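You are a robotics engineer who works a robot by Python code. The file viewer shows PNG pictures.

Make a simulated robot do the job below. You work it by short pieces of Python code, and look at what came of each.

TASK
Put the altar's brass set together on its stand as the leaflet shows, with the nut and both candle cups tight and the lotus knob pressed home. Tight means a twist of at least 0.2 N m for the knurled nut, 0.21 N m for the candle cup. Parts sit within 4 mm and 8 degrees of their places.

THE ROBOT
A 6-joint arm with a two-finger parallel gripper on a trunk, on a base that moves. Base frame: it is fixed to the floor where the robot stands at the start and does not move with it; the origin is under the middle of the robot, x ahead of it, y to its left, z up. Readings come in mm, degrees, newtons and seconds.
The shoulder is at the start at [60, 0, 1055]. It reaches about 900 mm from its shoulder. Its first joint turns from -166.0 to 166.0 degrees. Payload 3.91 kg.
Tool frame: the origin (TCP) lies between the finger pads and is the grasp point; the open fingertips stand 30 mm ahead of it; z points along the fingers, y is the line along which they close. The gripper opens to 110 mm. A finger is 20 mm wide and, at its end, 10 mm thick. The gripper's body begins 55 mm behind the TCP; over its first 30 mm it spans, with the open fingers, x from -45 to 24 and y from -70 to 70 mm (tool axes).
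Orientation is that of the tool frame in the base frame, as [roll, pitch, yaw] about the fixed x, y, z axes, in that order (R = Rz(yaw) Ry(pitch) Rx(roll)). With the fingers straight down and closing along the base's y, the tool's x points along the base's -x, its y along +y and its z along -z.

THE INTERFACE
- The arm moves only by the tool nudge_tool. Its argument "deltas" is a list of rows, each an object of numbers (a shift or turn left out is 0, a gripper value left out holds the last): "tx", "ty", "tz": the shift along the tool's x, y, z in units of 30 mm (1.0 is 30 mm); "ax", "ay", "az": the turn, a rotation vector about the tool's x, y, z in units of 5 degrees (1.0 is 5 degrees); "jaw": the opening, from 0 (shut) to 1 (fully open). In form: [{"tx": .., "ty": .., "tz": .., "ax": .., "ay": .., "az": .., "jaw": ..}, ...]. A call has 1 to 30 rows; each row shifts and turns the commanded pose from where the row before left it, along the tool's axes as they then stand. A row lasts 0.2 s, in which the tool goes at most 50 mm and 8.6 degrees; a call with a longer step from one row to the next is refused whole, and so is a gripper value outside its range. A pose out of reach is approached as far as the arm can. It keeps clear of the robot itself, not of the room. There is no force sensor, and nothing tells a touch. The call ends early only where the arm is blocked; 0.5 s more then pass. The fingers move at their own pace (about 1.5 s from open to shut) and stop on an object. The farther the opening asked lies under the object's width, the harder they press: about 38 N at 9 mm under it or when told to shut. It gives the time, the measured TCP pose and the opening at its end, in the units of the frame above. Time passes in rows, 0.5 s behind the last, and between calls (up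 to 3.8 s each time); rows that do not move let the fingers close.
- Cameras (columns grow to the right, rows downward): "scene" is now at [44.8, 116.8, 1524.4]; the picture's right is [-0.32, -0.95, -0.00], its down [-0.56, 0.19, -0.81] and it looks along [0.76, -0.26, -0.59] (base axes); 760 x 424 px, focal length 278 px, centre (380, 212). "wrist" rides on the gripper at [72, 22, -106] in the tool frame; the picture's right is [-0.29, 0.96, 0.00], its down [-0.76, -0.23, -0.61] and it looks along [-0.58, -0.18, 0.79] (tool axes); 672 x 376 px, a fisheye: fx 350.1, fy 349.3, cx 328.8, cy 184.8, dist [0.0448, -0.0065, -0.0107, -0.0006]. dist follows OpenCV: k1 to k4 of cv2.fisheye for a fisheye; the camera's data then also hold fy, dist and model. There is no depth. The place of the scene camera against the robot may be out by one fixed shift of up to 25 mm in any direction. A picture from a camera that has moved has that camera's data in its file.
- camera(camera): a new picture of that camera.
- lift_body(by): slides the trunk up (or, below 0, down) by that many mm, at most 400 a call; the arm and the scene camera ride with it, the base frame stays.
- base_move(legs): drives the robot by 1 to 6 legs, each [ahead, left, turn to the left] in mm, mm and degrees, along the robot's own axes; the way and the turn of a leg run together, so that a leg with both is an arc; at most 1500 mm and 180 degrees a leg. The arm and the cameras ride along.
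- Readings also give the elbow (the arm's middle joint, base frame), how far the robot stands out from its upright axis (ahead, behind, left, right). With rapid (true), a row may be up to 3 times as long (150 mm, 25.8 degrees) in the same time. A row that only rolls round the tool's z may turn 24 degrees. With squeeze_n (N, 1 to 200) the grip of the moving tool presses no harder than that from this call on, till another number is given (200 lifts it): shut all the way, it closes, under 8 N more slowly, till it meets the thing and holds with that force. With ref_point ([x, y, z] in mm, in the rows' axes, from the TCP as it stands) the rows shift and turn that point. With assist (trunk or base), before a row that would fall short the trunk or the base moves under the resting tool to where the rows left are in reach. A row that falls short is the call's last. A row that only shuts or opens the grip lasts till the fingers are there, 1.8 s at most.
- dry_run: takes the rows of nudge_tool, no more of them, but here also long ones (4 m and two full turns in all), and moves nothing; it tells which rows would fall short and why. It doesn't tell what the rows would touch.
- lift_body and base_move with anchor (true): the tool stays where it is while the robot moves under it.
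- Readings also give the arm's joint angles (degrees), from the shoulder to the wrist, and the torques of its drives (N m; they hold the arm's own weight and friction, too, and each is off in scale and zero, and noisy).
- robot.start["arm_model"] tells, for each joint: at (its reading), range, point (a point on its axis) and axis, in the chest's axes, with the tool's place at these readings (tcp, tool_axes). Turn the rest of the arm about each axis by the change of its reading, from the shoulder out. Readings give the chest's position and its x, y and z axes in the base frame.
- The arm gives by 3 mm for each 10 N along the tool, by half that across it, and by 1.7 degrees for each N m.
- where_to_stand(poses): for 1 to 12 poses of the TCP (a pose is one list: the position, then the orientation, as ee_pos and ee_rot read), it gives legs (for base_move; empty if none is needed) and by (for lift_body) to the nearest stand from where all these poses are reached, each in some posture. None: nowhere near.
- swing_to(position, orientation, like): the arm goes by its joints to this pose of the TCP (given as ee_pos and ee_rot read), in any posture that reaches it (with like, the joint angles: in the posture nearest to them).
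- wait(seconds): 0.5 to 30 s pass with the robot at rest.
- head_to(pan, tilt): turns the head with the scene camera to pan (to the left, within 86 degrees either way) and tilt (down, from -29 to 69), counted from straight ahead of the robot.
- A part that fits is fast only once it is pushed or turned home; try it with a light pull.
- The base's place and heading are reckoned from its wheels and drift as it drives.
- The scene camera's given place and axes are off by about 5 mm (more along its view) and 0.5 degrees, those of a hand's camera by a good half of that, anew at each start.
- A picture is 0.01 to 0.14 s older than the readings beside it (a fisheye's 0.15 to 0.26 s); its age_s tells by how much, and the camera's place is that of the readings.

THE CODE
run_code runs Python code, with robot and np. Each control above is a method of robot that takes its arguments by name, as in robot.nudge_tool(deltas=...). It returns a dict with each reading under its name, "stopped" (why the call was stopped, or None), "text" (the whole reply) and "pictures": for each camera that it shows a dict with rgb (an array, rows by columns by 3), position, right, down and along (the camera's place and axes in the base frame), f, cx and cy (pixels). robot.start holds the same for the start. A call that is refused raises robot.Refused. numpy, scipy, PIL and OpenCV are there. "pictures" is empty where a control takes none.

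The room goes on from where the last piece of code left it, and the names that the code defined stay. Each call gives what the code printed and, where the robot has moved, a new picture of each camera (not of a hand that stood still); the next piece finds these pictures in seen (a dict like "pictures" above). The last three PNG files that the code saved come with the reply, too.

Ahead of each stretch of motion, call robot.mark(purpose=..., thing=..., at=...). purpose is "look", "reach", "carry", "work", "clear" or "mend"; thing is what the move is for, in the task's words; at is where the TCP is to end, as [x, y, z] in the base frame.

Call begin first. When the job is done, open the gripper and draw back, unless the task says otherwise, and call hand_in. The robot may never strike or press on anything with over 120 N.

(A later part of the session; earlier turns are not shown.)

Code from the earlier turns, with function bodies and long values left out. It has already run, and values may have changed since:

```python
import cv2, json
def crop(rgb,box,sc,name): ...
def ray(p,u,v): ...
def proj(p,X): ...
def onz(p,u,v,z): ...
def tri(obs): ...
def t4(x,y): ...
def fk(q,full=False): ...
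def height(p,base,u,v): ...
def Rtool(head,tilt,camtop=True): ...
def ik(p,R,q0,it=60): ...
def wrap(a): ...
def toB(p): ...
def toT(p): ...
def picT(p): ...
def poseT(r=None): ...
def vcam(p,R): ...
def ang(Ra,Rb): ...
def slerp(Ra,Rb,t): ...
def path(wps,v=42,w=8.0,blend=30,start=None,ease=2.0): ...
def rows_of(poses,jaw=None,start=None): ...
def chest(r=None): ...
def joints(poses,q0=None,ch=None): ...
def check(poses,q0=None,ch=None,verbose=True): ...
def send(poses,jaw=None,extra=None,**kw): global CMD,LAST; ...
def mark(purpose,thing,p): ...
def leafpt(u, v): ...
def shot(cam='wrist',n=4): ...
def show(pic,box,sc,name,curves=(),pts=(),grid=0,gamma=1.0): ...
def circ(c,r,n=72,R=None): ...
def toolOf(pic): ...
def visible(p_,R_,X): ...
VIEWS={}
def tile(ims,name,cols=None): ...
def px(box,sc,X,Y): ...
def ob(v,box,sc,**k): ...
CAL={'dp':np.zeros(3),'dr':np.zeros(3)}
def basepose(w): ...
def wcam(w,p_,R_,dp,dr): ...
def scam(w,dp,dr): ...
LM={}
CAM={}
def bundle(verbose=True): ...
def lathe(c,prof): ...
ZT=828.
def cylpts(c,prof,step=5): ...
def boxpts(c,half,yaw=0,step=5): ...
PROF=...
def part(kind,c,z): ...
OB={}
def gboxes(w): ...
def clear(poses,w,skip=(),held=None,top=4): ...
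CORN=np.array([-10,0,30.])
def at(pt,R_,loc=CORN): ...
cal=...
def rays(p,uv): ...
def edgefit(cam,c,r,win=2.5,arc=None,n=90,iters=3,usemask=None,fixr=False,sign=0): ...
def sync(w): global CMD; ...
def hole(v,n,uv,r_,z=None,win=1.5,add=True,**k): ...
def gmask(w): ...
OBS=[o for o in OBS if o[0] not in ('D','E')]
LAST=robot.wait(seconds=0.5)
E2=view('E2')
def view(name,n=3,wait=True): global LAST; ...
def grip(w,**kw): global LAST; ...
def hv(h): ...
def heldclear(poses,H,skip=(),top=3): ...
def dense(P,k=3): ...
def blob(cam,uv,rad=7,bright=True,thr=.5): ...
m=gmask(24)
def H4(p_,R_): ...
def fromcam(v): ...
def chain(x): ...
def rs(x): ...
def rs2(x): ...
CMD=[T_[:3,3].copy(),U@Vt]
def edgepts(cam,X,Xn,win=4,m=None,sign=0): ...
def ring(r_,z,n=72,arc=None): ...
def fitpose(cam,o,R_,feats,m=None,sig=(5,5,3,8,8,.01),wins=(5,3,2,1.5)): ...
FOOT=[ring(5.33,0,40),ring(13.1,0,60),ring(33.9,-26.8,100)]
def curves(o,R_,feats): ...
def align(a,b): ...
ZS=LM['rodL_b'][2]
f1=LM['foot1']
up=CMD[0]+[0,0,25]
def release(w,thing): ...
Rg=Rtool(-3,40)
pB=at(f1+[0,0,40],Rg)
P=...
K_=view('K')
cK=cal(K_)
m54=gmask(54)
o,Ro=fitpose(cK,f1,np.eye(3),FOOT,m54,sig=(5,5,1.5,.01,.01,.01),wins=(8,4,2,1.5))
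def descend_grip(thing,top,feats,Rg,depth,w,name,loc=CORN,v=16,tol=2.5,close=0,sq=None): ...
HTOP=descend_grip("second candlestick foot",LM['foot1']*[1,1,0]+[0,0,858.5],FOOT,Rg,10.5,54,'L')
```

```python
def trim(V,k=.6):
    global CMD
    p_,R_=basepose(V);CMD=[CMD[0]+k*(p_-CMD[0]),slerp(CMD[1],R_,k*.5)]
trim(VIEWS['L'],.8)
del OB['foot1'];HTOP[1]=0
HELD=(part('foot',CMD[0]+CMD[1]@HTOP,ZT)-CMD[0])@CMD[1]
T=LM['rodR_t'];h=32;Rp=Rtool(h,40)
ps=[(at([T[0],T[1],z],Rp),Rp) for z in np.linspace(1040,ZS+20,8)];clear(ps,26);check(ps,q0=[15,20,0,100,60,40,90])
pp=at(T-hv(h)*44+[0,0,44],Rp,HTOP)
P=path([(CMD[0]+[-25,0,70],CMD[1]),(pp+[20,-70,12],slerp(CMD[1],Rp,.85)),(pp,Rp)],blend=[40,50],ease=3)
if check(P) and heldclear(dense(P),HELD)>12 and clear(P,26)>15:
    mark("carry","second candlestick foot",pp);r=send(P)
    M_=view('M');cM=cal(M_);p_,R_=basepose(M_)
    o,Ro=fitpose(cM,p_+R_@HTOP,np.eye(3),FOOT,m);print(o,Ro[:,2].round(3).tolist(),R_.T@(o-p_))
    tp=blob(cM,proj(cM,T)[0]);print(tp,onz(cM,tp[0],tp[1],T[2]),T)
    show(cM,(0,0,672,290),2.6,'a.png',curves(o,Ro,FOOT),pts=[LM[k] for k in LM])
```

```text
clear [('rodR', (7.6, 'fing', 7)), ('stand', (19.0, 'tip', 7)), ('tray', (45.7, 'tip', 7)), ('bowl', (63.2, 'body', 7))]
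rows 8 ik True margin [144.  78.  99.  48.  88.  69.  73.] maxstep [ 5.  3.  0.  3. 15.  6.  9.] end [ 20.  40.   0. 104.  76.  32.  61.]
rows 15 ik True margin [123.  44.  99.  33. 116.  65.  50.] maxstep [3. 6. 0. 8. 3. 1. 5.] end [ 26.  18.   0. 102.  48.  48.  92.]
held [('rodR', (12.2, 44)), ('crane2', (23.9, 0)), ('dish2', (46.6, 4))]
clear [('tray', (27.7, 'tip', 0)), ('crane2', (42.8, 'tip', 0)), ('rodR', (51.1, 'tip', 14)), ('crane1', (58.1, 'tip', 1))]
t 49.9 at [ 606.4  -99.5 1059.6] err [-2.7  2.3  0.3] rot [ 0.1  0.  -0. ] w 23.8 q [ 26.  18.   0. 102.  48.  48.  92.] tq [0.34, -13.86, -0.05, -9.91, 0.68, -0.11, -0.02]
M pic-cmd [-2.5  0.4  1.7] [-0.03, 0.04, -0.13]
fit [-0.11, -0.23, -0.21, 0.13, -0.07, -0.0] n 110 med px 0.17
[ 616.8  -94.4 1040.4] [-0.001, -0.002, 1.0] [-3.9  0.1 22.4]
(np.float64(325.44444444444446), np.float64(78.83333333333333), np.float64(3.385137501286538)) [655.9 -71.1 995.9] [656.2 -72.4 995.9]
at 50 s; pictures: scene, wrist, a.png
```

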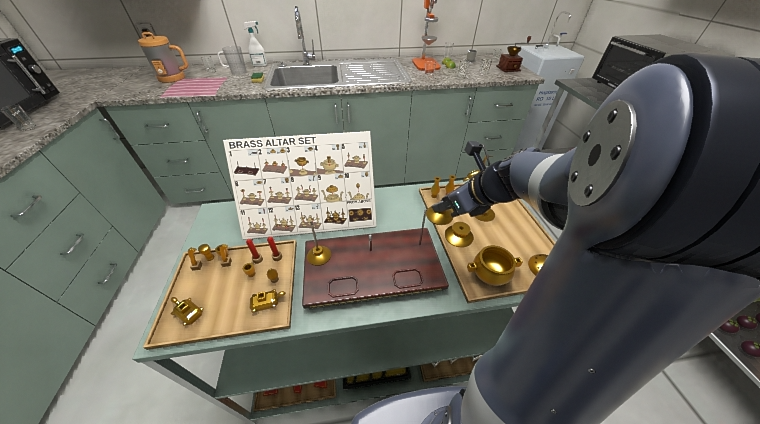

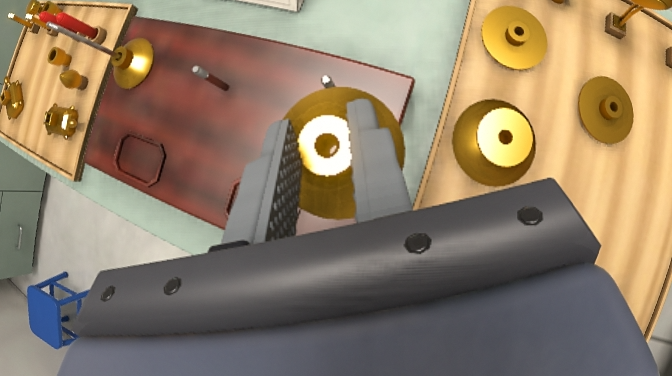

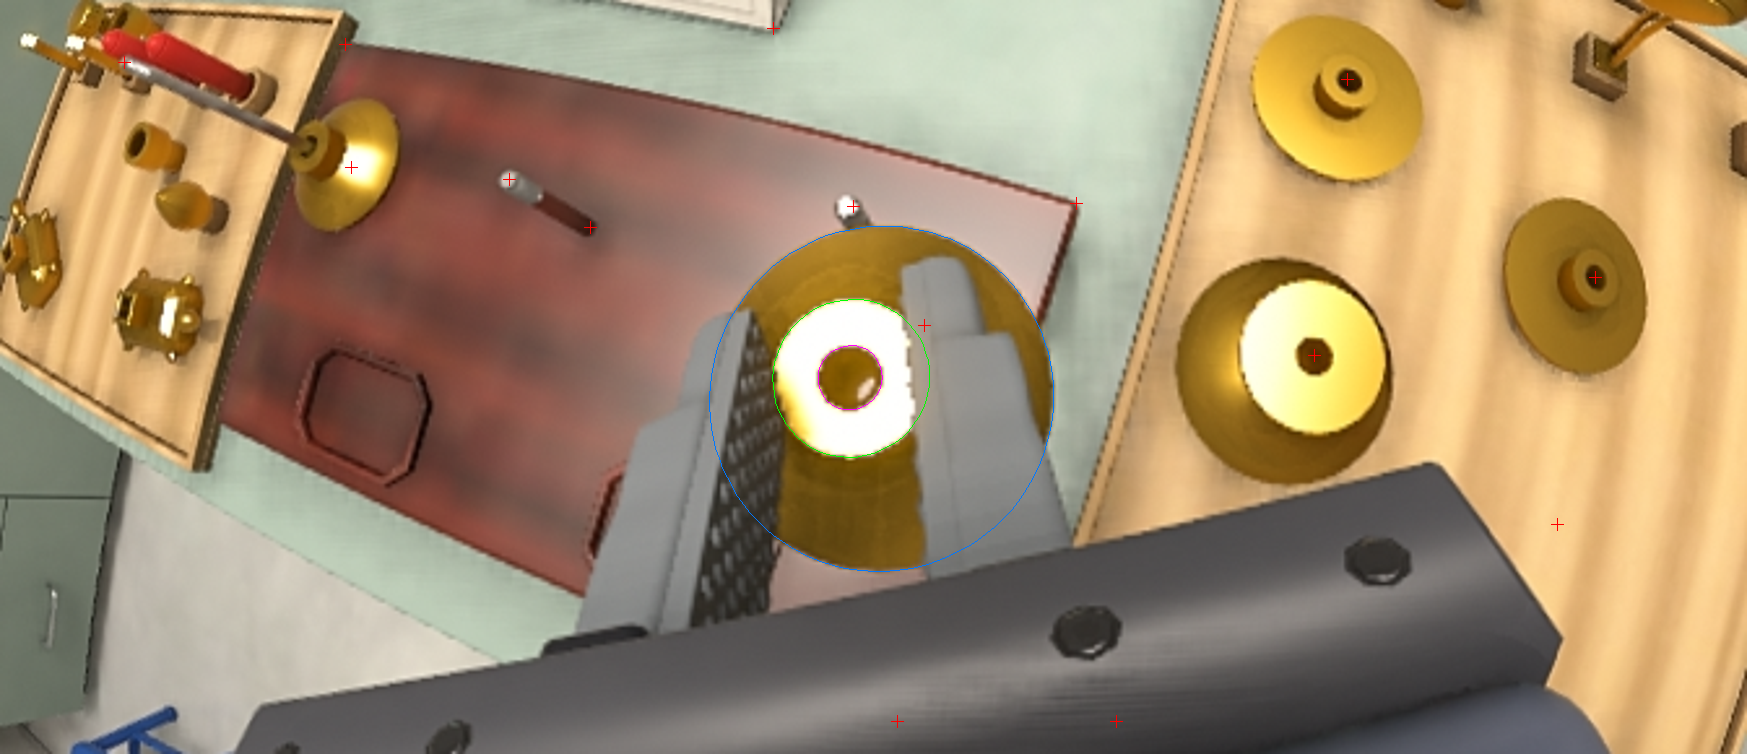

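```python
OBS.append(('M','rodR_t',tp[0],tp[1]))
ob('M',(0,0),2.6,rodC_t=(509,179),standBR=(1078,204),leafBR=(774,29))
for n,r_ in (('dish1',5.4),('dish2',5.4),('bfoot',6.9)): hole('M',n,proj(cM,LM[n])[0],r_)
def patch(cam,X,half,res):
    g=np.arange(-half,half+1e-6,res);A,B=np.meshgrid(g,g);P_=np.stack([X[0]+A.ravel(),X[1]+B.ravel(),np.full(A.size,X[2])],1);uv=proj(cam,P_).astype(np.float32)
    im=cv2.remap(cam['rgb'],uv[:,0].reshape(A.shape),uv[:,1].reshape(A.shape),cv2.INTER_CUBIC).astype(np.float32);return im,uv
def track(v0,v1,names=None,bad=None,half=8,srch=5):
    """find landmarks seen in v0 again in v1 by their looks"""
    c0=CAM[v0];c1=cal(VIEWS[v1]);m1=gmask(VIEWS[v1]['width']) if bad is None else bad;out=[]
    for v,n,u,w in list(OBS):
        if v!=v0 or (names and n not in names): continue
        X=onz(c0,u,w,LM[n][2]);t,_=patch(c0,X,half,.25);im,_=patch(c1,X,half+srch,.25);_,uv=patch(c1,X,half,2)
        if uv.min()<1 or uv[:,0].max()>670 or uv[:,1].max()>374 or m1[uv[:,1].astype(int),uv[:,0].astype(int)].any(): continue
        sc=cv2.matchTemplate(im,t,cv2.TM_CCOEFF_NORMED);_,mx,_,(i,j)=cv2.minMaxLoc(sc)
        if mx<.75: out.append((n,'poor',round(mx,2)));continue
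        d=np.array([i,j,0])*.25-[srch,srch,0];OBS.append((v1,n)+tuple(proj(c1,X+d)[0]));out.append((n,d[:2].tolist(),round(mx,2)))
    print('tracked',out)
def heldmask(cam,pts,w):
    m_=gmask(w);cv2.fillConvexPoly(m_,cv2.convexHull(proj(cam,pts).round().astype(np.int32)),1);return m_
bundle(False);print(CAL,{k:LM[k] for k in ('rodR_t','rodC_t','rodL_t','bfoot')})
pM,RM=fromcam('M');cM=CAM['M']
o,Ro=fitpose(cM,pM+RM@HTOP,np.eye(3),FOOT,m);HTOP=RM.T@(o-pM);HBOT=RM.T@(o-[0,0,30]-pM)
tip=onz(cM,tp[0],tp[1],LM['rodR_t'][2]);print('tip',tip,'pose-cmd',pM-CMD[0])
tgt=at(tip+[0,0,4],CMD[1],HBOT)-.4*(pM-CMD[0])
P=path([(tgt+[0,0,5],CMD[1]),(tgt,CMD[1])],v=16,blend=4)
mark("carry","second candlestick foot",tgt);r=send(P)
N_=view('N');p_,R_=basepose(N_);track('M','N',bad=heldmask(cal(N_),HELD@R_.T+p_,24));bundle(False)
pN,RN=fromcam('N');print('by readings',p_+R_@HBOT-tip,'by landmarks',pN+RN@HBOT-onz(CAM['M'],tp[0],tp[1],LM['rodR_t'][2]))
```

```text
M dish1 [ 809.  -203.   848.2] 5.32 0.09 90
M dish2 [ 770.3 -328.1  848.2] 5.39 0.09 90
M bfoot [ 688.3 -209.9  868.5] 6.84 0.12 90
{'dp': array([-2.4,  1.3,  0.4]), 'dr': array([-0.2,  0.1, -0.3])} {'rodR_t': array([655.8, -71.5, 996.5]), 'rodC_t': array([656.6,  74.4, 918.6]), 'rodL_t': array([657.2, 220.3, 996.5]), 'bfoot': array([ 688.5, -209.8,  868.5])}
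fit [-0.17, -0.27, -0.25, 0.19, -0.09, -0.0] n 110 med px 0.17
tip [655.8 -71.3 996.5] pose-cmd [-1.9  1.5  0.7]
t 52.6 at [ 647.3  -75.3 1047. ] err [ 0.4  2.5 -2.9] rot [ 0.   0.  -0.1] w 23.8 q [20. 22.  0. 98. 48. 43. 96.] tq [0.1, -15.89, -0.55, -9.76, 0.62, -0.19, -0.04]
N pic-cmd [-1.6  2.9 -1.6] [0.04, -0.15, -0.05]
tracked [('rodC_t', [0.75, 0.0], 0.97), ('standBR', [0.75, 0.75], 0.96), ('leafBR', [0.75, 0.75], 0.93), ('dish1', [0.25, 0.75], 0.99), ('dish2', [0.5, 1.0], 0.99)]
by readings [0.2 2.1 1.5] by landmarks [-0.2  1.9  1.6]
at 53 s; pictures: scene, wrist
```

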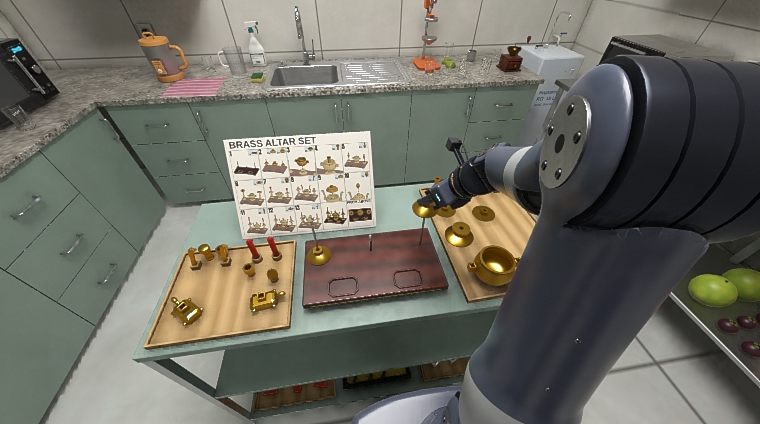

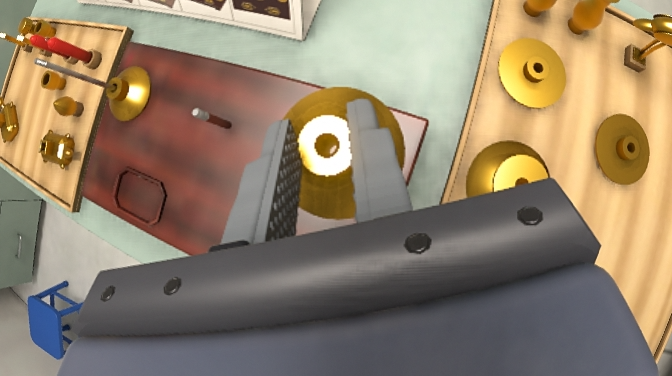

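```python
def enter(thing,e,dz,bias,v=5):
    """shift by -e (xy), sink by dz; -> how far the arm stays above its aim, less the known bias"""
    t1=CMD[0]+[-e[0],-e[1],-.3];t2=CMD[0]+[-e[0],-e[1],-dz]
    mark("carry",thing,t2);tq0=np.array(LAST['joint torques']);send(path([(t1,CMD[1]),(t2,CMD[1])],v=v,blend=.5,ease=1.5))
    g=poseT()[0]-CMD[0]-bias;dt=np.array(LAST['joint torques'])-tq0;print('give',g,'dtq',dt);return g[2],dt
bias=pN-CMD[0]
gz,dt=enter("second candlestick foot",[-.2,1.8],9,bias)
if gz<3 and dt[3]<3:
    zb=(CMD[0]+bias+CMD[1]@HBOT)[2]
    t=CMD[0]+[0,0,-(zb-ZS-.3)];P=path([(t,CMD[1])],v=20,ease=3)
    if check(P):
        mark("carry","second candlestick foot",t);r=send(P)
        O_=view('O');p_,R_=basepose(O_);print('bottom',p_+R_@HBOT,LM['rodR_b'])
```

```text
t 54.2 at [ 647.   -77.6 1039. ] err [-0.   2.  -1.9] rot [ 0.1  0.2 -0.1] w 23.8 q [20. 23.  0. 99. 49. 43. 94.] tq [0.76, -16.13, -0.06, -10.31, 0.76, -0.38, -0.09]
give [ 0.9 -0.6  0.2] dtq [ 0.8  0.2 -0.2 -1.   0.1 -0.2 -0.1]
rows 10 ik True margin [143.  78.  99.  48.  90.  72.  78.] maxstep [0. 3. 0. 1. 4. 2. 5.] end [ 21.  40.   0. 104.  74.  32.  63.]
t 56.5 at [645.8 -78.2 904.2] err [-1.2  1.4 -1.6] rot [0.2 0.1 0.1] w 23.9 q [ 20.  40.   0. 104.  75.  32.  62.] tq [1.48, -19.76, 0.0, -7.84, 0.64, -0.58, -0.05]
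O pic-cmd [-1.8  1.2 -0.6] [0.13, 0.07, 0.04]
bottom [655.1 -72.3 855. ] [656.  -71.6 854.1]
at 57 s; pictures: scene, wrist
```

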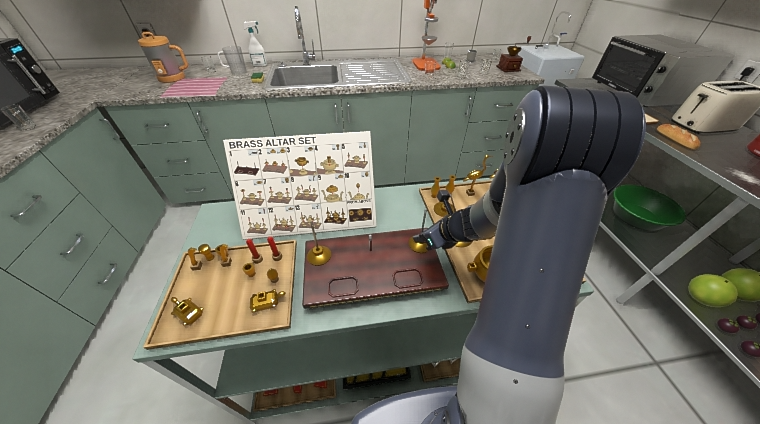

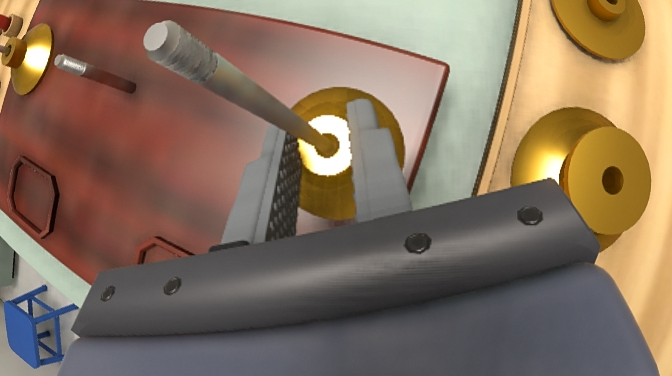

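```python
OB['footR']=part('foot',LM['rodR_b'],ZS)
b=LM['bfoot'];cO=cal(O_)
pr=[(27,b[2]),(27,b[2]-5),(21,b[2]-18),(45.3,b[2]-36.5)]
tile([show(cO,(500,90,672,260),5,None,lathe(b,pr)),show(CAM['A'],(50,125,125,200),11,None,lathe(b,pr))],'a.png')
# the bowl's rim and belly
bc=(LM['sockL']+LM['sockR'])/2;print(bc)
prb=[(48,893),(41,893),(54,868),(54,852)]
tile([show(CAM['B'],(90,120,240,280),5,None,lathe(bc,prb)),show(cal(E2),(0,0,160,215),3.8,None,lathe(bc,prb))],'b.png')
for h,t_ in ((32,40),(50,40),(65,40),(45,30),(60,30)):
    R_=Rtool(h,t_);print(h,t_);clear([(at(b-[0,0,13],R_),R_)],76,skip=('bfoot',));clear([(at(LM['rodC_b']+[0,0,27],R_),R_)],76,skip=('bfoot','rodC','stand'))
```

```text
[ 545.1 -248.   879.9]
32 40
clear [('bowl', (15.5, 'body', 0)), ('tray', (27.4, 'tip', 0)), ('stand', (51.7, 'tip', 0)), ('footR', (58.9, 'tip', 0))]
clear [('rodR', (48.8, 'body', 0)), ('tray', (52.9, 'tip', 0)), ('footR', (57.6, 'body', 0)), ('footL', (74.6, 'tip', 0))]
50 40
clear [('bowl', (5.1, 'body', 0)), ('tray', (27.4, 'tip', 0)), ('dish1', (50.9, 'tip', 0)), ('stand', (57.8, 'tip', 0))]
clear [('rodR', (21.9, 'body', 0)), ('footR', (48.1, 'body', 0)), ('tray', (52.9, 'tip', 0)), ('footL', (82.4, 'tip', 0))]
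65 40
clear [('bowl', (5.6, 'body', 0)), ('tray', (27.4, 'tip', 0)), ('dish1', (45.4, 'tip', 0)), ('dish2', (62.0, 'fing', 0))]
clear [('rodR', (7.8, 'neck', 0)), ('tray', (52.9, 'tip', 0)), ('footR', (56.0, 'body', 0)), ('leaf', (87.4, 'tip', 0))]
45 30
clear [('bowl', (21.6, 'body', 0)), ('tray', (27.4, 'tip', 0)), ('dish1', (50.2, 'tip', 0)), ('stand', (53.6, 'tip', 0))]
clear [('rodR', (32.3, 'body', 0)), ('tray', (52.9, 'tip', 0)), ('footR', (62.8, 'body', 0)), ('footL', (76.9, 'tip', 0))]
60 30
clear [('bowl', (18.9, 'body', 0)), ('tray', (27.4, 'tip', 0)), ('dish1', (44.1, 'tip', 0)), ('stand', (60.8, 'tip', 0))]
clear [('rodR', (23.6, 'neck', 0)), ('tray', (52.9, 'tip', 0)), ('footR', (68.1, 'body', 0)), ('footL', (85.9, 'tip', 0))]
at 57 s; pictures: a.png, b.png
```

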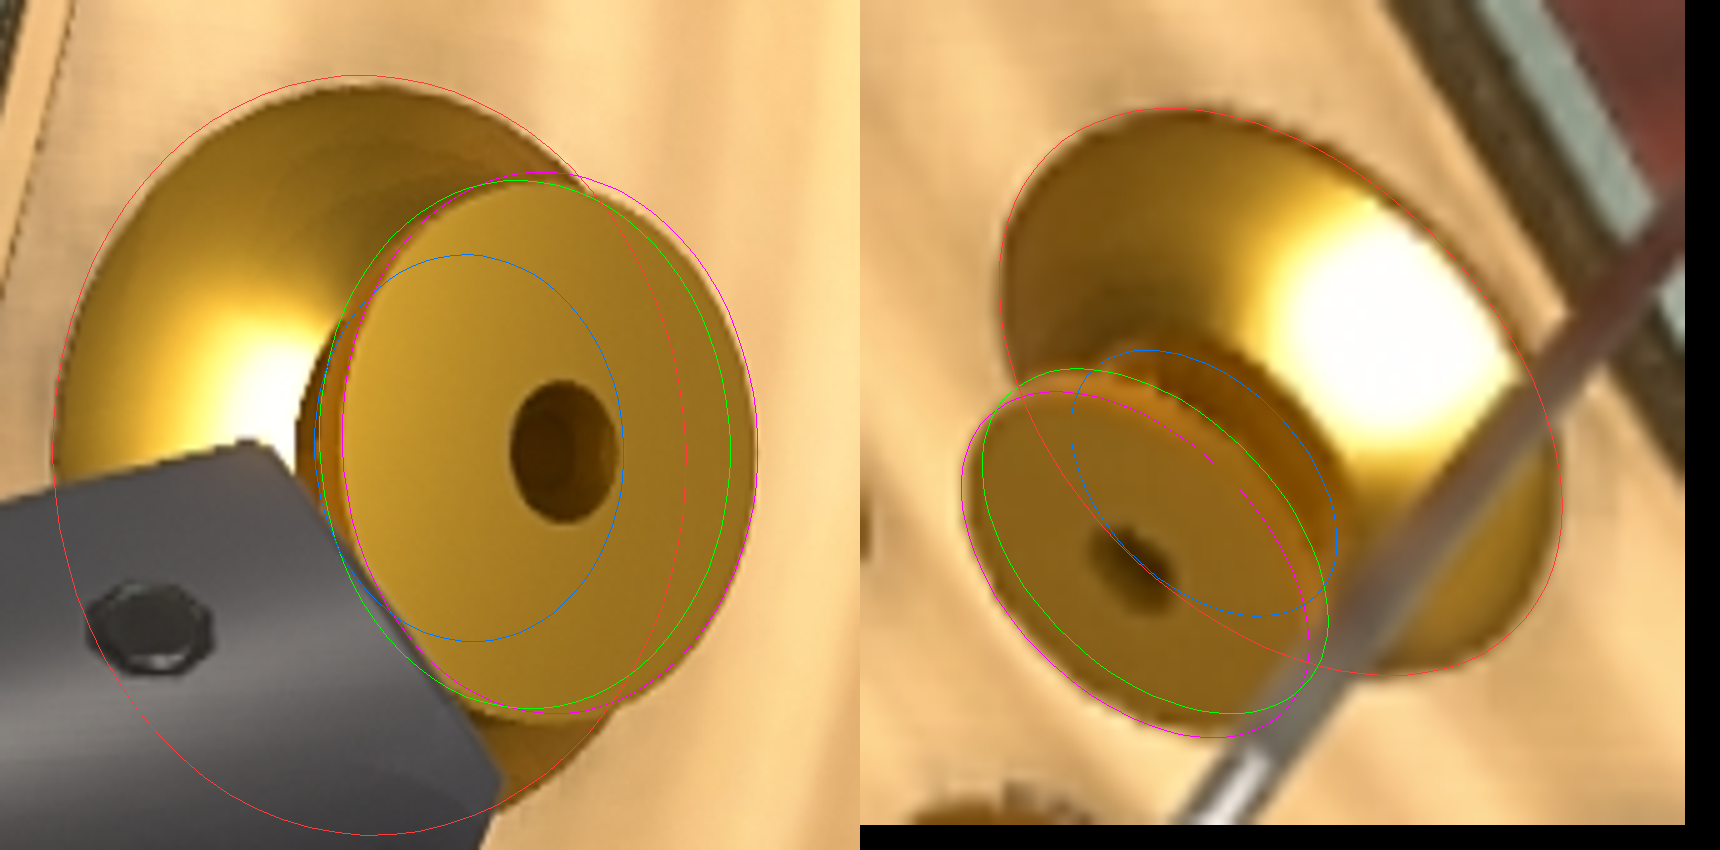

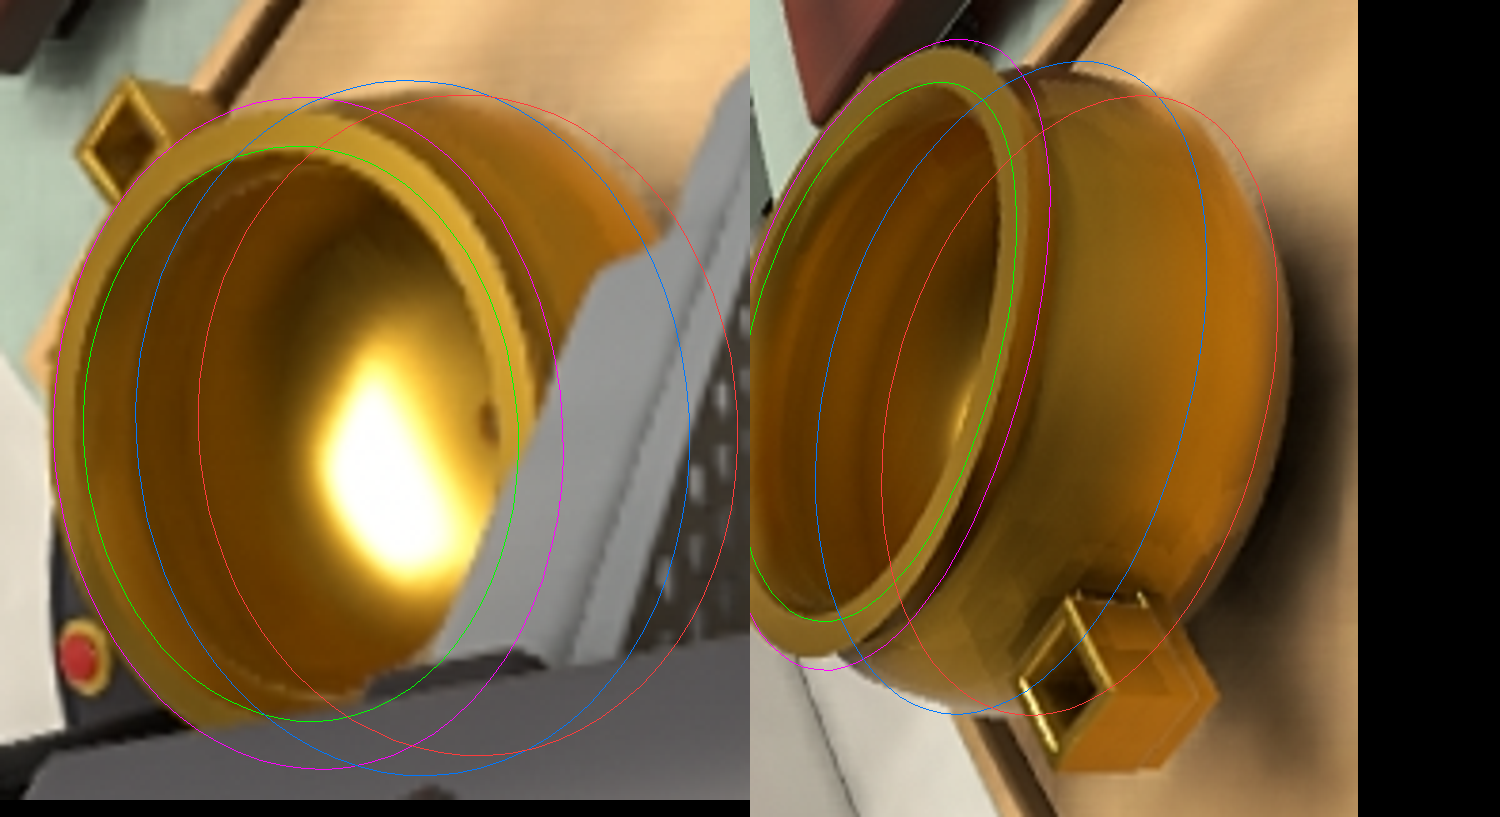

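```python
PROF['bowl']=[(30,0),(48,14),(53,30),(53,50),(46,60),(46,68),(39,68)];PROF['bfoot']=[(45,0),(45,4),(22,22),(22,35),(27,35),(27,40),(0,40)]
OB['bowl']=np.vstack([part('bowl',bc,ZT)]+[boxpts(LM[k]-[0,0,11],np.array([10,10,11.])) for k in ('sockL','sockR')]);OB['bfoot']=part('bfoot',b,ZT)
BFOOT=[ring(6.87,0,40),ring(27.0,0,80),ring(45.2,-36.5,100)]
trim(O_,.5)
Rg=Rtool(32,33);pB=at(b+[0,0,35],Rg)
P=path([(CMD[0]-hv(32)*48+[0,0,48],CMD[1]),(pB+[-25,15,15],Rg),(pB,Rg)],blend=[25,20],v=36,ease=2.5)
if check(P) and clear(dense(P),76,top=5)>12:
    release(76,"second candlestick foot")
    mark("reach","burner foot",pB);r=send(P)
    V=view('P');cam=cal(V);m76=gmask(76)
    o,Ro=fitpose(cam,b,np.eye(3),BFOOT,m76,sig=(5,5,1.5,.01,.01,.01),wins=(8,4,2,1.5));print(o,b)
    show(cam,(0,0,672,290),2.6,'a.png',curves(o,Ro,BFOOT),pts=[LM[k] for k in LM])
```

```text
rows 8 ik True margin [132.  73.  99.  45.  90.  69.  85.] maxstep [4. 4. 0. 7. 8. 3. 7.] end [32. 45.  0. 81. 43. 46. 87.]
clear [('footR', (19.5, 'tip', 0)), ('stand', (22.8, 'tip', 0)), ('rodR', (24.2, 'cam', 0)), ('bfoot', (37.1, 'tip', 23)), ('tray', (49.5, 'tip', 0))]
grip 75.8 None [ 1.5  0.5 -1.2] [-0.4, -18.84, 0.06, -5.92, 0.33, 0.15, 0.0]
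t 60.0 at [ 680.6 -214.6  930.8] err [-1.2 -0.7 -3.2] rot [-0.2  0.1  0. ] w 75.8 q [32. 46.  0. 82. 43. 46. 86.] tq [0.09, -23.49, -0.12, -7.25, 0.54, -0.19, -0.09]
P pic-cmd [-0.9 -0.9 -1.9] [-0.15, 0.07, -0.01]
fit [-1.06, 0.23, 0.53, 0.0, 0.0, -0.0] n 204 med px 0.21
[ 687.5 -209.5  869. ] [ 688.6 -209.7  868.4]
at 60 s; pictures: scene, wrist, a.png
```

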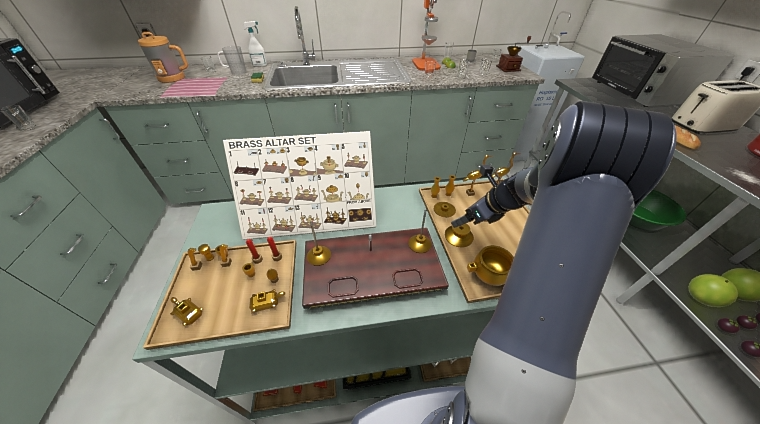

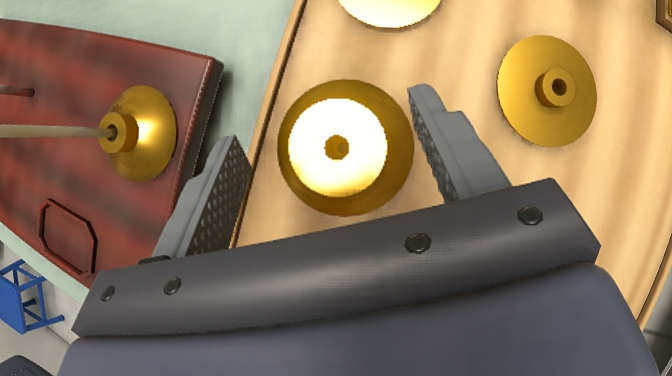

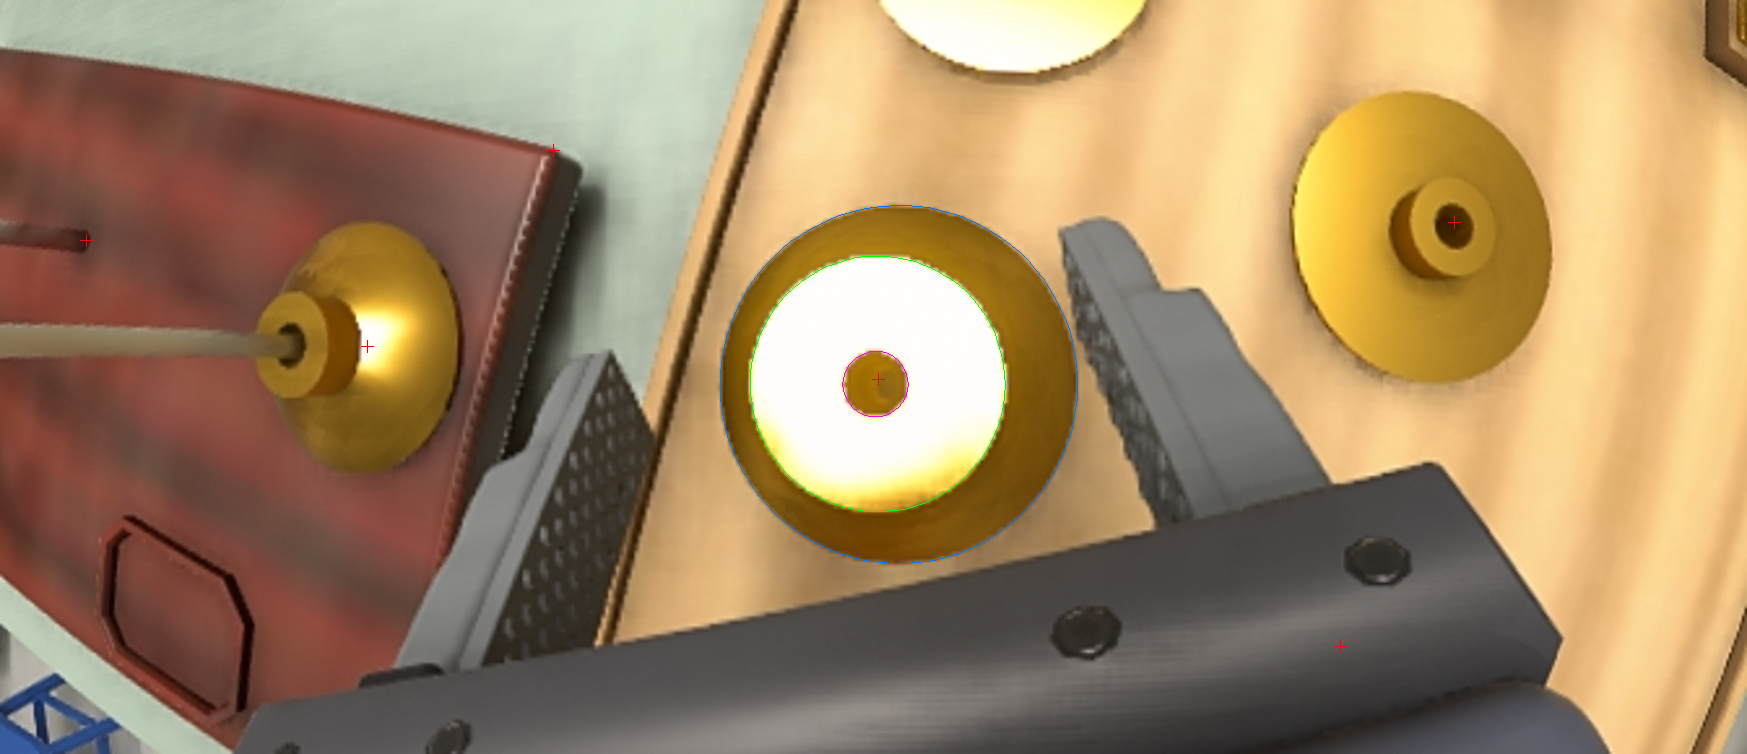

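```python
trim(VIEWS['P'],.6)
HTOP=descend_grip("burner foot",o*[1,1,0]+[0,0,868.5],BFOOT,Rg,12.5,76,'Q');print(HTOP)
if HTOP is not None:
    del OB['bfoot'];HTOP[1]=0
    HELD=(part('bfoot',CMD[0]+CMD[1]@HTOP,ZT)-CMD[0])@CMD[1]
    T=LM['rodC_t'];h=38;Rp=Rtool(h,33)
    ps=[(at([T[0],T[1],z],Rp),Rp) for z in np.linspace(960,ZS+27,5)];clear(ps,70,skip=('rodC',));check(ps,q0=[5,20,0,100,60,40,90])
    pp=at(T-hv(h)*56+[0,0,56],Rp,HTOP)
    P=path([(CMD[0]+[-5,0,60],CMD[1]),(at([575,-140,975],Rp,HTOP),CMD[1]),(at([570,-25,978],Rp,HTOP),Rp),(pp,Rp)],blend=[30,45,40],ease=3)
    if check(P) and heldclear(dense(P),HELD)>12 and clear(P,54)>15:
        mark("carry","burner foot",pp);r=send(P)
        V=view('R');cam=cal(V);p_,R_=basepose(V);m52=gmask(52)
        o,Ro=fitpose(cam,p_+R_@HTOP,np.eye(3),BFOOT,m52);print(o,Ro[:,2].round(3).tolist(),R_.T@(o-p_))
        tp=blob(cam,proj(cam,T)[0]);print(tp,onz(cam,tp[0],tp[1],T[2]),T)
        show(cam,(0,0,672,290),2.6,'a.png',curves(o,Ro,BFOOT),pts=[LM[k] for k in LM])
```

```text
rows 5 ik True margin [132.  68.  99.  70. 117.  69.  86.] maxstep [0. 2. 0. 0. 1. 1. 2.] end [32. 50.  0. 82. 47. 42. 81.]
t 61.7 at [ 680.7 -212.7  886.5] err [-0.1  1.  -0.1] rot [-0.1  0.   0.1] w 75.8 q [32. 50.  0. 82. 47. 42. 81.] tq [-0.12, -24.15, -0.11, -6.42, 0.47, -0.11, -0.09]
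Q pic-cmd [-0.5 -0.4  1.6] [-0.2, 0.06, 0.15]
fit [0.33, -0.36, 0.37, 0.0, 0.0, -0.0] n 184 med px 0.19
part minus grip point [ 0.7 -0.5 11.9]
grip 53.3 None [0.4 1.1 0.4] [0.02, -24.29, 0.05, -6.59, 0.56, 0.07, -0.06]
[-3.3  0.8 20.2]
clear [('stand', (26.0, 'tip', 4)), ('rodR', (39.7, 'body', 4)), ('tray', (52.7, 'tip', 4)), ('footR', (60.5, 'body', 4))]
rows 5 ik True margin [162.  81.  99.  49. 105.  84.  59.] maxstep [ 7.  7.  0.  1. 21.  9. 23.] end [ -2.  37.   0. 103.  59.  22.  92.]
rows 12 ik True margin [132.  68.  99.  39. 117.  68.  68.] maxstep [7. 6. 0. 7. 2. 3. 6.] end [  3.  21.   0. 108.  43.  32. 104.]
held [('rodC', (16.1, 35)), ('bowl', (25.7, 12)), ('rodR', (33.0, 22))]
clear [('bowl', (27.0, 'body', 0)), ('tray', (34.9, 'tip', 0)), ('rodR', (43.1, 'tip', 7)), ('stand', (61.3, 'tip', 0))]
t 66.2 at [606.4  35.4 993.3] err [0.2 0.5 0.2] rot [-0.1  0.2 -0.3] w 53.3 q [  3.  21.   0. 108.  43.  32. 105.] tq [0.24, -16.28, 0.04, -9.31, 0.66, -0.35, -0.06]
R pic-cmd [-1.4 -0.2  1.6] [-0.02, 0.14, -0.23]
fit [-0.36, -0.39, -0.24, 0.19, 0.32, 0.0] n 138 med px 0.17
[611.7  39.4 975.1] [0.006, -0.003, 1.0] [-3.8  0.1 20.1]
(np.float64(318.3614457831325), np.float64(55.2289156626506), np.float64(5.140011726956917)) [656.6  74.6 918.4] [656.8  74.4 918.4]
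at 67 s; pictures: scene, wrist, g.png, a.png
```

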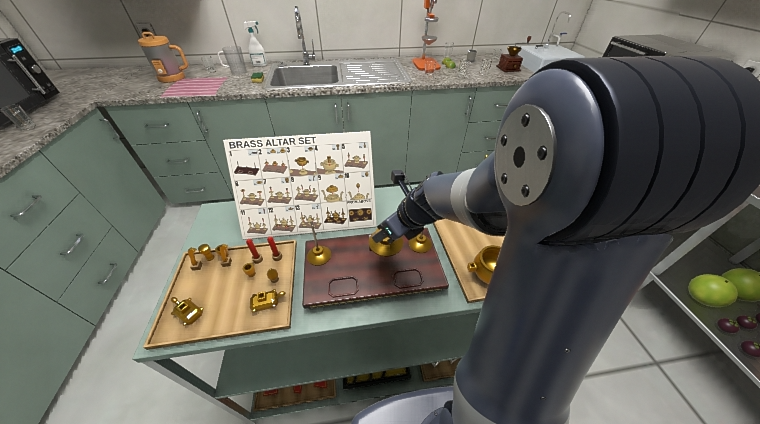

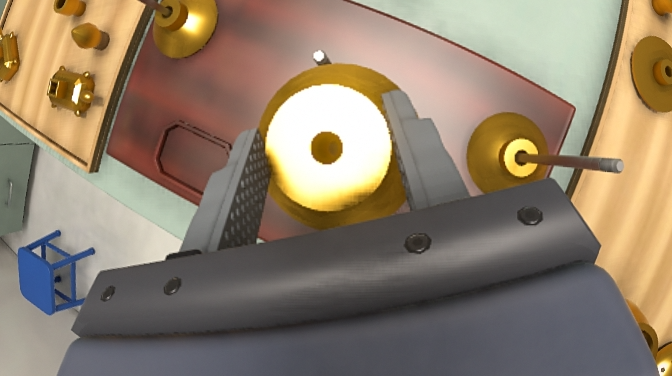

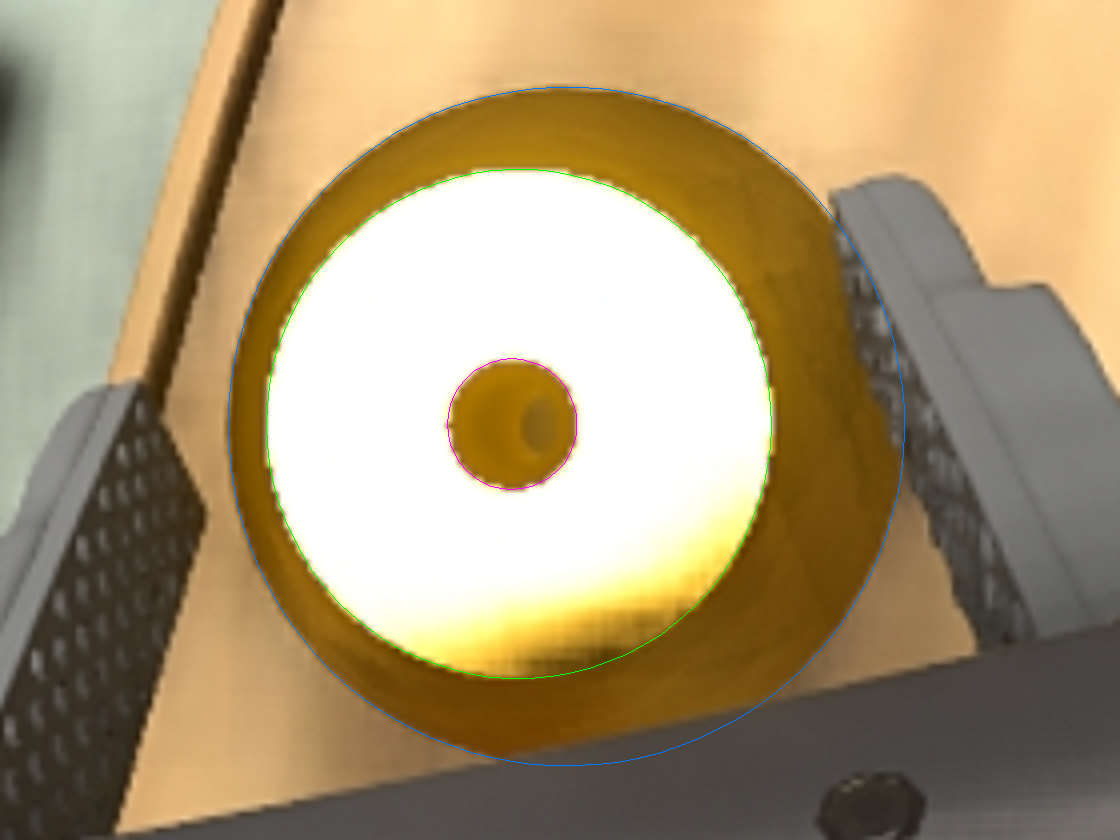

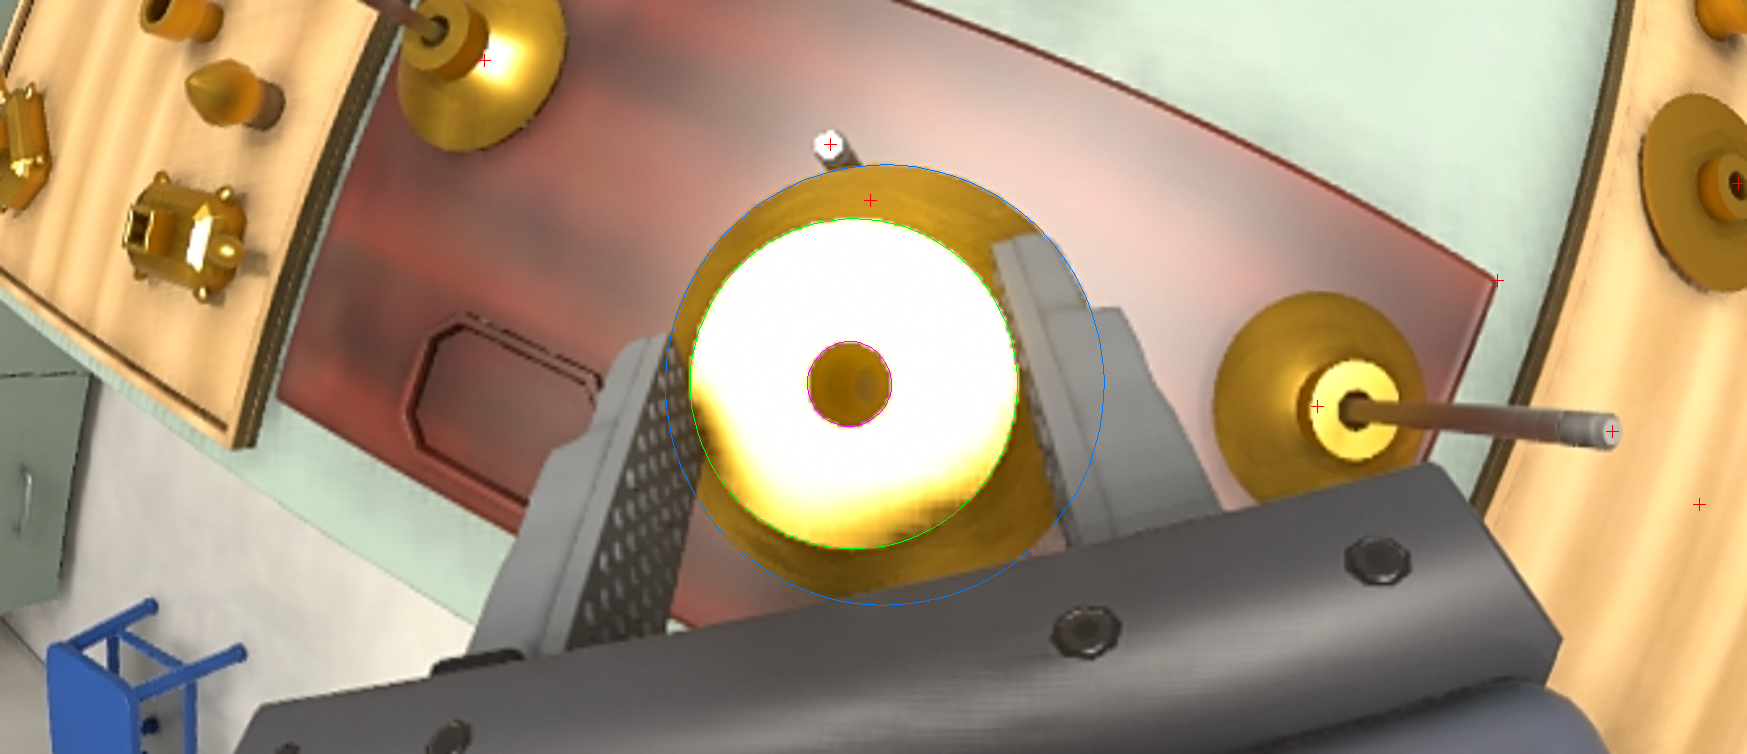

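```python
OBS.append(('R','rodC_t',tp[0],tp[1]));ob('R',(0,0),2.6,rodR_t=(1611,431),standBR=(1497,281),standFL=(278,398))
HTOP=R_.T@(o-p_);HBOT=R_.T@(o-[0,0,40]-p_);bundle(False);print(CAL,{k:LM[k] for k in ('rodR_t','rodC_t','rodL_t')})
NV=[0]
def nv(): NV[0]+=1;return 'v%d'%NV[0]
def over(thing,tip,loc,ref,R_=None,gap=5,w=24):
    """hold the point loc (tool axes) gap mm above tip; -> error and bias as the landmarks have them"""
    R_=CMD[1] if R_ is None else R_
    b0=fromcam(ref)[0]-VIEWS[ref]['cmd'][0]
    tgt=at(tip+[0,0,gap],R_,loc)-.5*b0
    P=path([(np.r_[tgt[:2],min(CMD[0][2],tgt[2]+5)],R_),(tgt,R_)],v=16,blend=4);assert check(P)
    mark("carry",thing,tgt);send(P)
    n=nv();V=view(n);p_,Rr=basepose(V);track(ref,n,bad=heldmask(cal(V),HELD@Rr.T+p_,w))
    if sum(o_[0]==n for o_ in OBS)>=2: bundle(False);pn,Rn=fromcam(n)
    else:
        OBS[:]=[o_ for o_ in OBS if o_[0]!=n];pn,Rn=p_,Rr
    print('by readings',p_+Rr@loc-tip,'by landmarks',pn+Rn@loc-tip);return pn+Rn@loc-tip,pn-CMD[0],n
def slide(thing,loc,zend,bias,v=20):
    zb=(CMD[0]+bias+CMD[1]@loc)[2];t=CMD[0]+[0,0,-(zb-zend)];P=path([(t,CMD[1])],v=v,ease=3);assert check(P)
    mark("carry",thing,t);tq0=np.array(LAST['joint torques']);send(P);p_,R_=poseT();print('end',p_+R_@loc,'give',p_-CMD[0]-bias)
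ZS=LM['rodC_b'][2]
e,bias,n=over("burner foot",LM['rodC_t'].copy(),HBOT,'R',w=53)
if np.hypot(*e[:2])<4:
    gz,dt=enter("burner foot",e,e[2]+7,bias)
    if gz<3 and dt[3]<3: slide("burner foot",HBOT,ZS+.2,bias,v=14)
```

```text
{'dp': array([-2.3,  1.3,  0.3]), 'dr': array([-0.2,  0.1, -0.3])} {'rodR_t': array([655.9, -71.4, 996.4]), 'rodC_t': array([656.7,  74.5, 918.4]), 'rodL_t': array([657.3, 220.4, 996.4])}
rows 6 ik True margin [161.  90.  99.  44. 121.  83.  60.] maxstep [2. 2. 0. 2. 1. 0. 2.] end [ -2.  28.   0. 101.  41.  30. 111.]
t 68.4 at [652.7  73.8 982.8] err [2.  4.  0.9] rot [-0.1  0.2 -0.3] w 53.3 q [ -3.  29.   0. 100.  40.  30. 113.] tq [-0.09, -19.98, -0.32, -9.81, 0.42, -0.43, 0.0]
v1 pic-cmd [1.9 2.1 1. ] [-0.06, 0.11, -0.27]
tracked [('standBR', [-0.75, 0.5], 0.99), ('standFL', [-1.0, 3.75], 0.89)]
by readings [2.1 2.9 5.6] by landmarks [2.4 2.5 5.3]
t 70.2 at [649.6  67.6 969.8] err [1.2 0.3 0.3] rot [-0.1  0.2 -0.2] w 53.3 q [ -2.  30.   0. 102.  43.  28. 109.] tq [-0.23, -19.89, -0.11, -8.39, 0.35, -0.45, -0.02]
give [-1.  -2.3 -0.6] dtq [-0.2 -0.1  0.1  1.1 -0.2 -0.   0. ]
rows 8 ik True margin [162.  81.  99.  48. 104.  87.  65.] maxstep [1. 2. 0. 1. 3. 1. 4.] end [ -2.  37.   0. 104.  60.  22.  90.]
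t 72.1 at [650.7  68.8 913.4] err [2.3 1.6 1.2] rot [-0.2  0.1 -0.4] w 53.3 q [ -2.  37.   0. 103.  58.  22.  92.] tq [0.57, -18.24, -0.12, -5.43, 0.25, 0.01, -0.06]
end [656.8  73.3 854.4] give [ 0.1 -1.1  0.4]
at 72 s; pictures: scene, wrist
```

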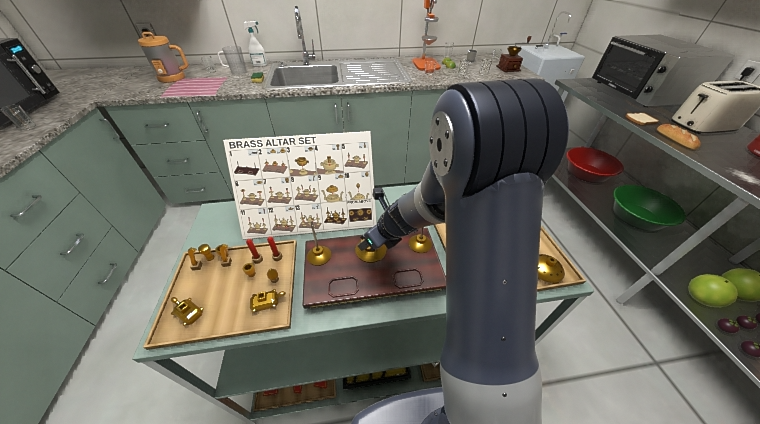

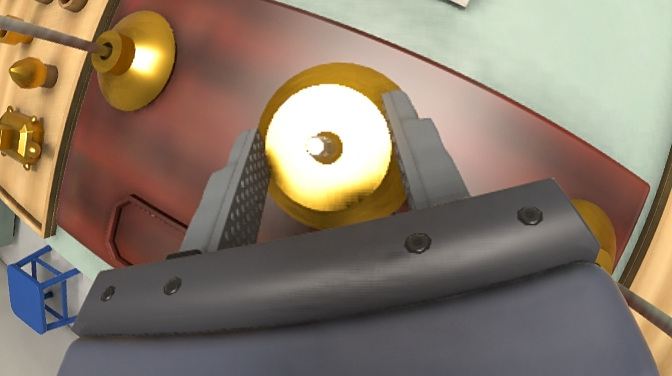

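```python
OB['footC']=part('bfoot',LM['rodC_b'],ZS)
for h,t_ in ((60,28),(70,28),(90,25)):
    R_=Rtool(h,t_);print(h,t_)
    for c_,z in ((bc,862),(LM['rodC_b'],928)):
        ps=[(at([c_[0],c_[1],z],R_),R_)];clear(ps,110,skip=('bowl',));check(ps,q0=[30,30,0,90,30,70,70])
Rg=Rtool(65,28);pB=at([bc[0],bc[1],918],Rg)
P=path([(CMD[0]-hv(38)*30+[0,0,60],CMD[1]),(at([535,-30,960],Rg),Rtool(45,30)),(pB+[0,50,22],Rg),(pB,Rg)],blend=[30,50,25],ease=3)
ws=[76]*6+[110]*(3*len(P)-6)
if check(P) and clear(dense(P),ws,top=5)>10:
    release(76,"burner foot")
    mark("reach","bowl",pB);r=send(P,jaw={2:110})
    V=view('bowl0');cam=cal(V)
    show(cam,(0,0,672,290),2.6,'a.png',lathe(bc,[(45.5,896),(39.5,896),(52.5,880)]),pts=[LM[k] for k in LM])
```

```text
60 28
clear [('tray', (34.0, 'tip', 0)), ('lid', (78.3, 'body', 0)), ('stand', (91.7, 'tip', 0)), ('dish2', (137.2, 'tip', 0))]
rows 1 ik True margin [119.  72.  99.  63. 132.  57. 118.] maxstep [15. 16.  0.  1.  2. 12. 16.] end [45. 46.  0. 89. 32. 58. 54.]
clear [('rodR', (42.5, 'body', 0)), ('footC', (44.2, 'tip', 0)), ('rodC', (50.3, 'tip', 0)), ('stand', (73.2, 'tip', 0))]
rows 1 ik True margin [164.  83.  99.  59. 127.  72.  78.] maxstep [30.  5.  0.  3.  7. 27. 24.] end [-0. 35.  0. 93. 37. 43. 94.]
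70 28
clear [('tray', (34.0, 'tip', 0)), ('lid', (86.2, 'body', 0)), ('stand', (101.7, 'tip', 0)), ('dish2', (135.9, 'fing', 0))]
rows 1 ik True margin [120.  71.  99.  66. 135.  52. 124.] maxstep [14. 17.  0.  4.  1.  7. 22.] end [44. 47.  0. 86. 29. 63. 48.]
clear [('footC', (44.1, 'tip', 0)), ('rodR', (48.5, 'neck', 0)), ('rodC', (50.3, 'tip', 0)), ('stand', (73.2, 'tip', 0))]
rows 1 ik True margin [163.  81.  99.  62. 128.  65.  86.] maxstep [29.  7.  0.  0.  6. 20. 16.] end [ 1. 37.  0. 90. 36. 50. 86.]
90 25
clear [('tray', (34.0, 'tip', 0)), ('lid', (94.0, 'body', 0)), ('stand', (119.9, 'tip', 0)), ('footR', (131.7, 'tip', 0))]
rows 1 ik True margin [123.  69.  99.  71. 144.  46. 134.] maxstep [11. 19.  0.  9. 10.  1. 32.] end [41. 49.  0. 81. 20. 69. 38.]
clear [('footC', (44.1, 'tip', 0)), ('rodC', (49.9, 'tip', 0)), ('rodR', (61.9, 'neck', 0)), ('stand', (73.2, 'tip', 0))]
rows 1 ik True margin [164.  77.  99.  70. 135.  54.  98.] maxstep [30. 11.  0.  8.  1.  9.  4.] end [ 0. 41.  0. 82. 29. 61. 74.]
rows 13 ik True margin [119.  78.  99.  38. 106.  48.  72.] maxstep [7. 5. 0. 6. 6. 6. 8.] end [45. 40.  0. 86. 29. 67. 55.]
clear [('footC', (10.3, 'tip', 0)), ('bowl', (23.8, 'tip', 38)), ('stand', (28.8, 'tip', 0)), ('rodR', (32.0, 'fing', 13)), ('rodC', (32.2, 'tip', 0))]
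grip 76.6 None [2.8 1.  0.2] [-0.12, -18.42, -0.04, -6.51, 0.3, -0.17, -0.09]
t 76.0 at [ 545.  -250.   950.1] err [2.2 2.8 0.9] rot [-0.1 -0.   0.1] w 110.0 q [44. 40.  0. 86. 29. 67. 56.] tq [-0.26, -20.91, 0.05, -6.76, 0.36, 0.07, -0.03]
bowl0 pic-cmd [0.9 1.6 1.5] [-0.3, 0.02, -0.03]
at 77 s; pictures: scene, wrist, a.png
```

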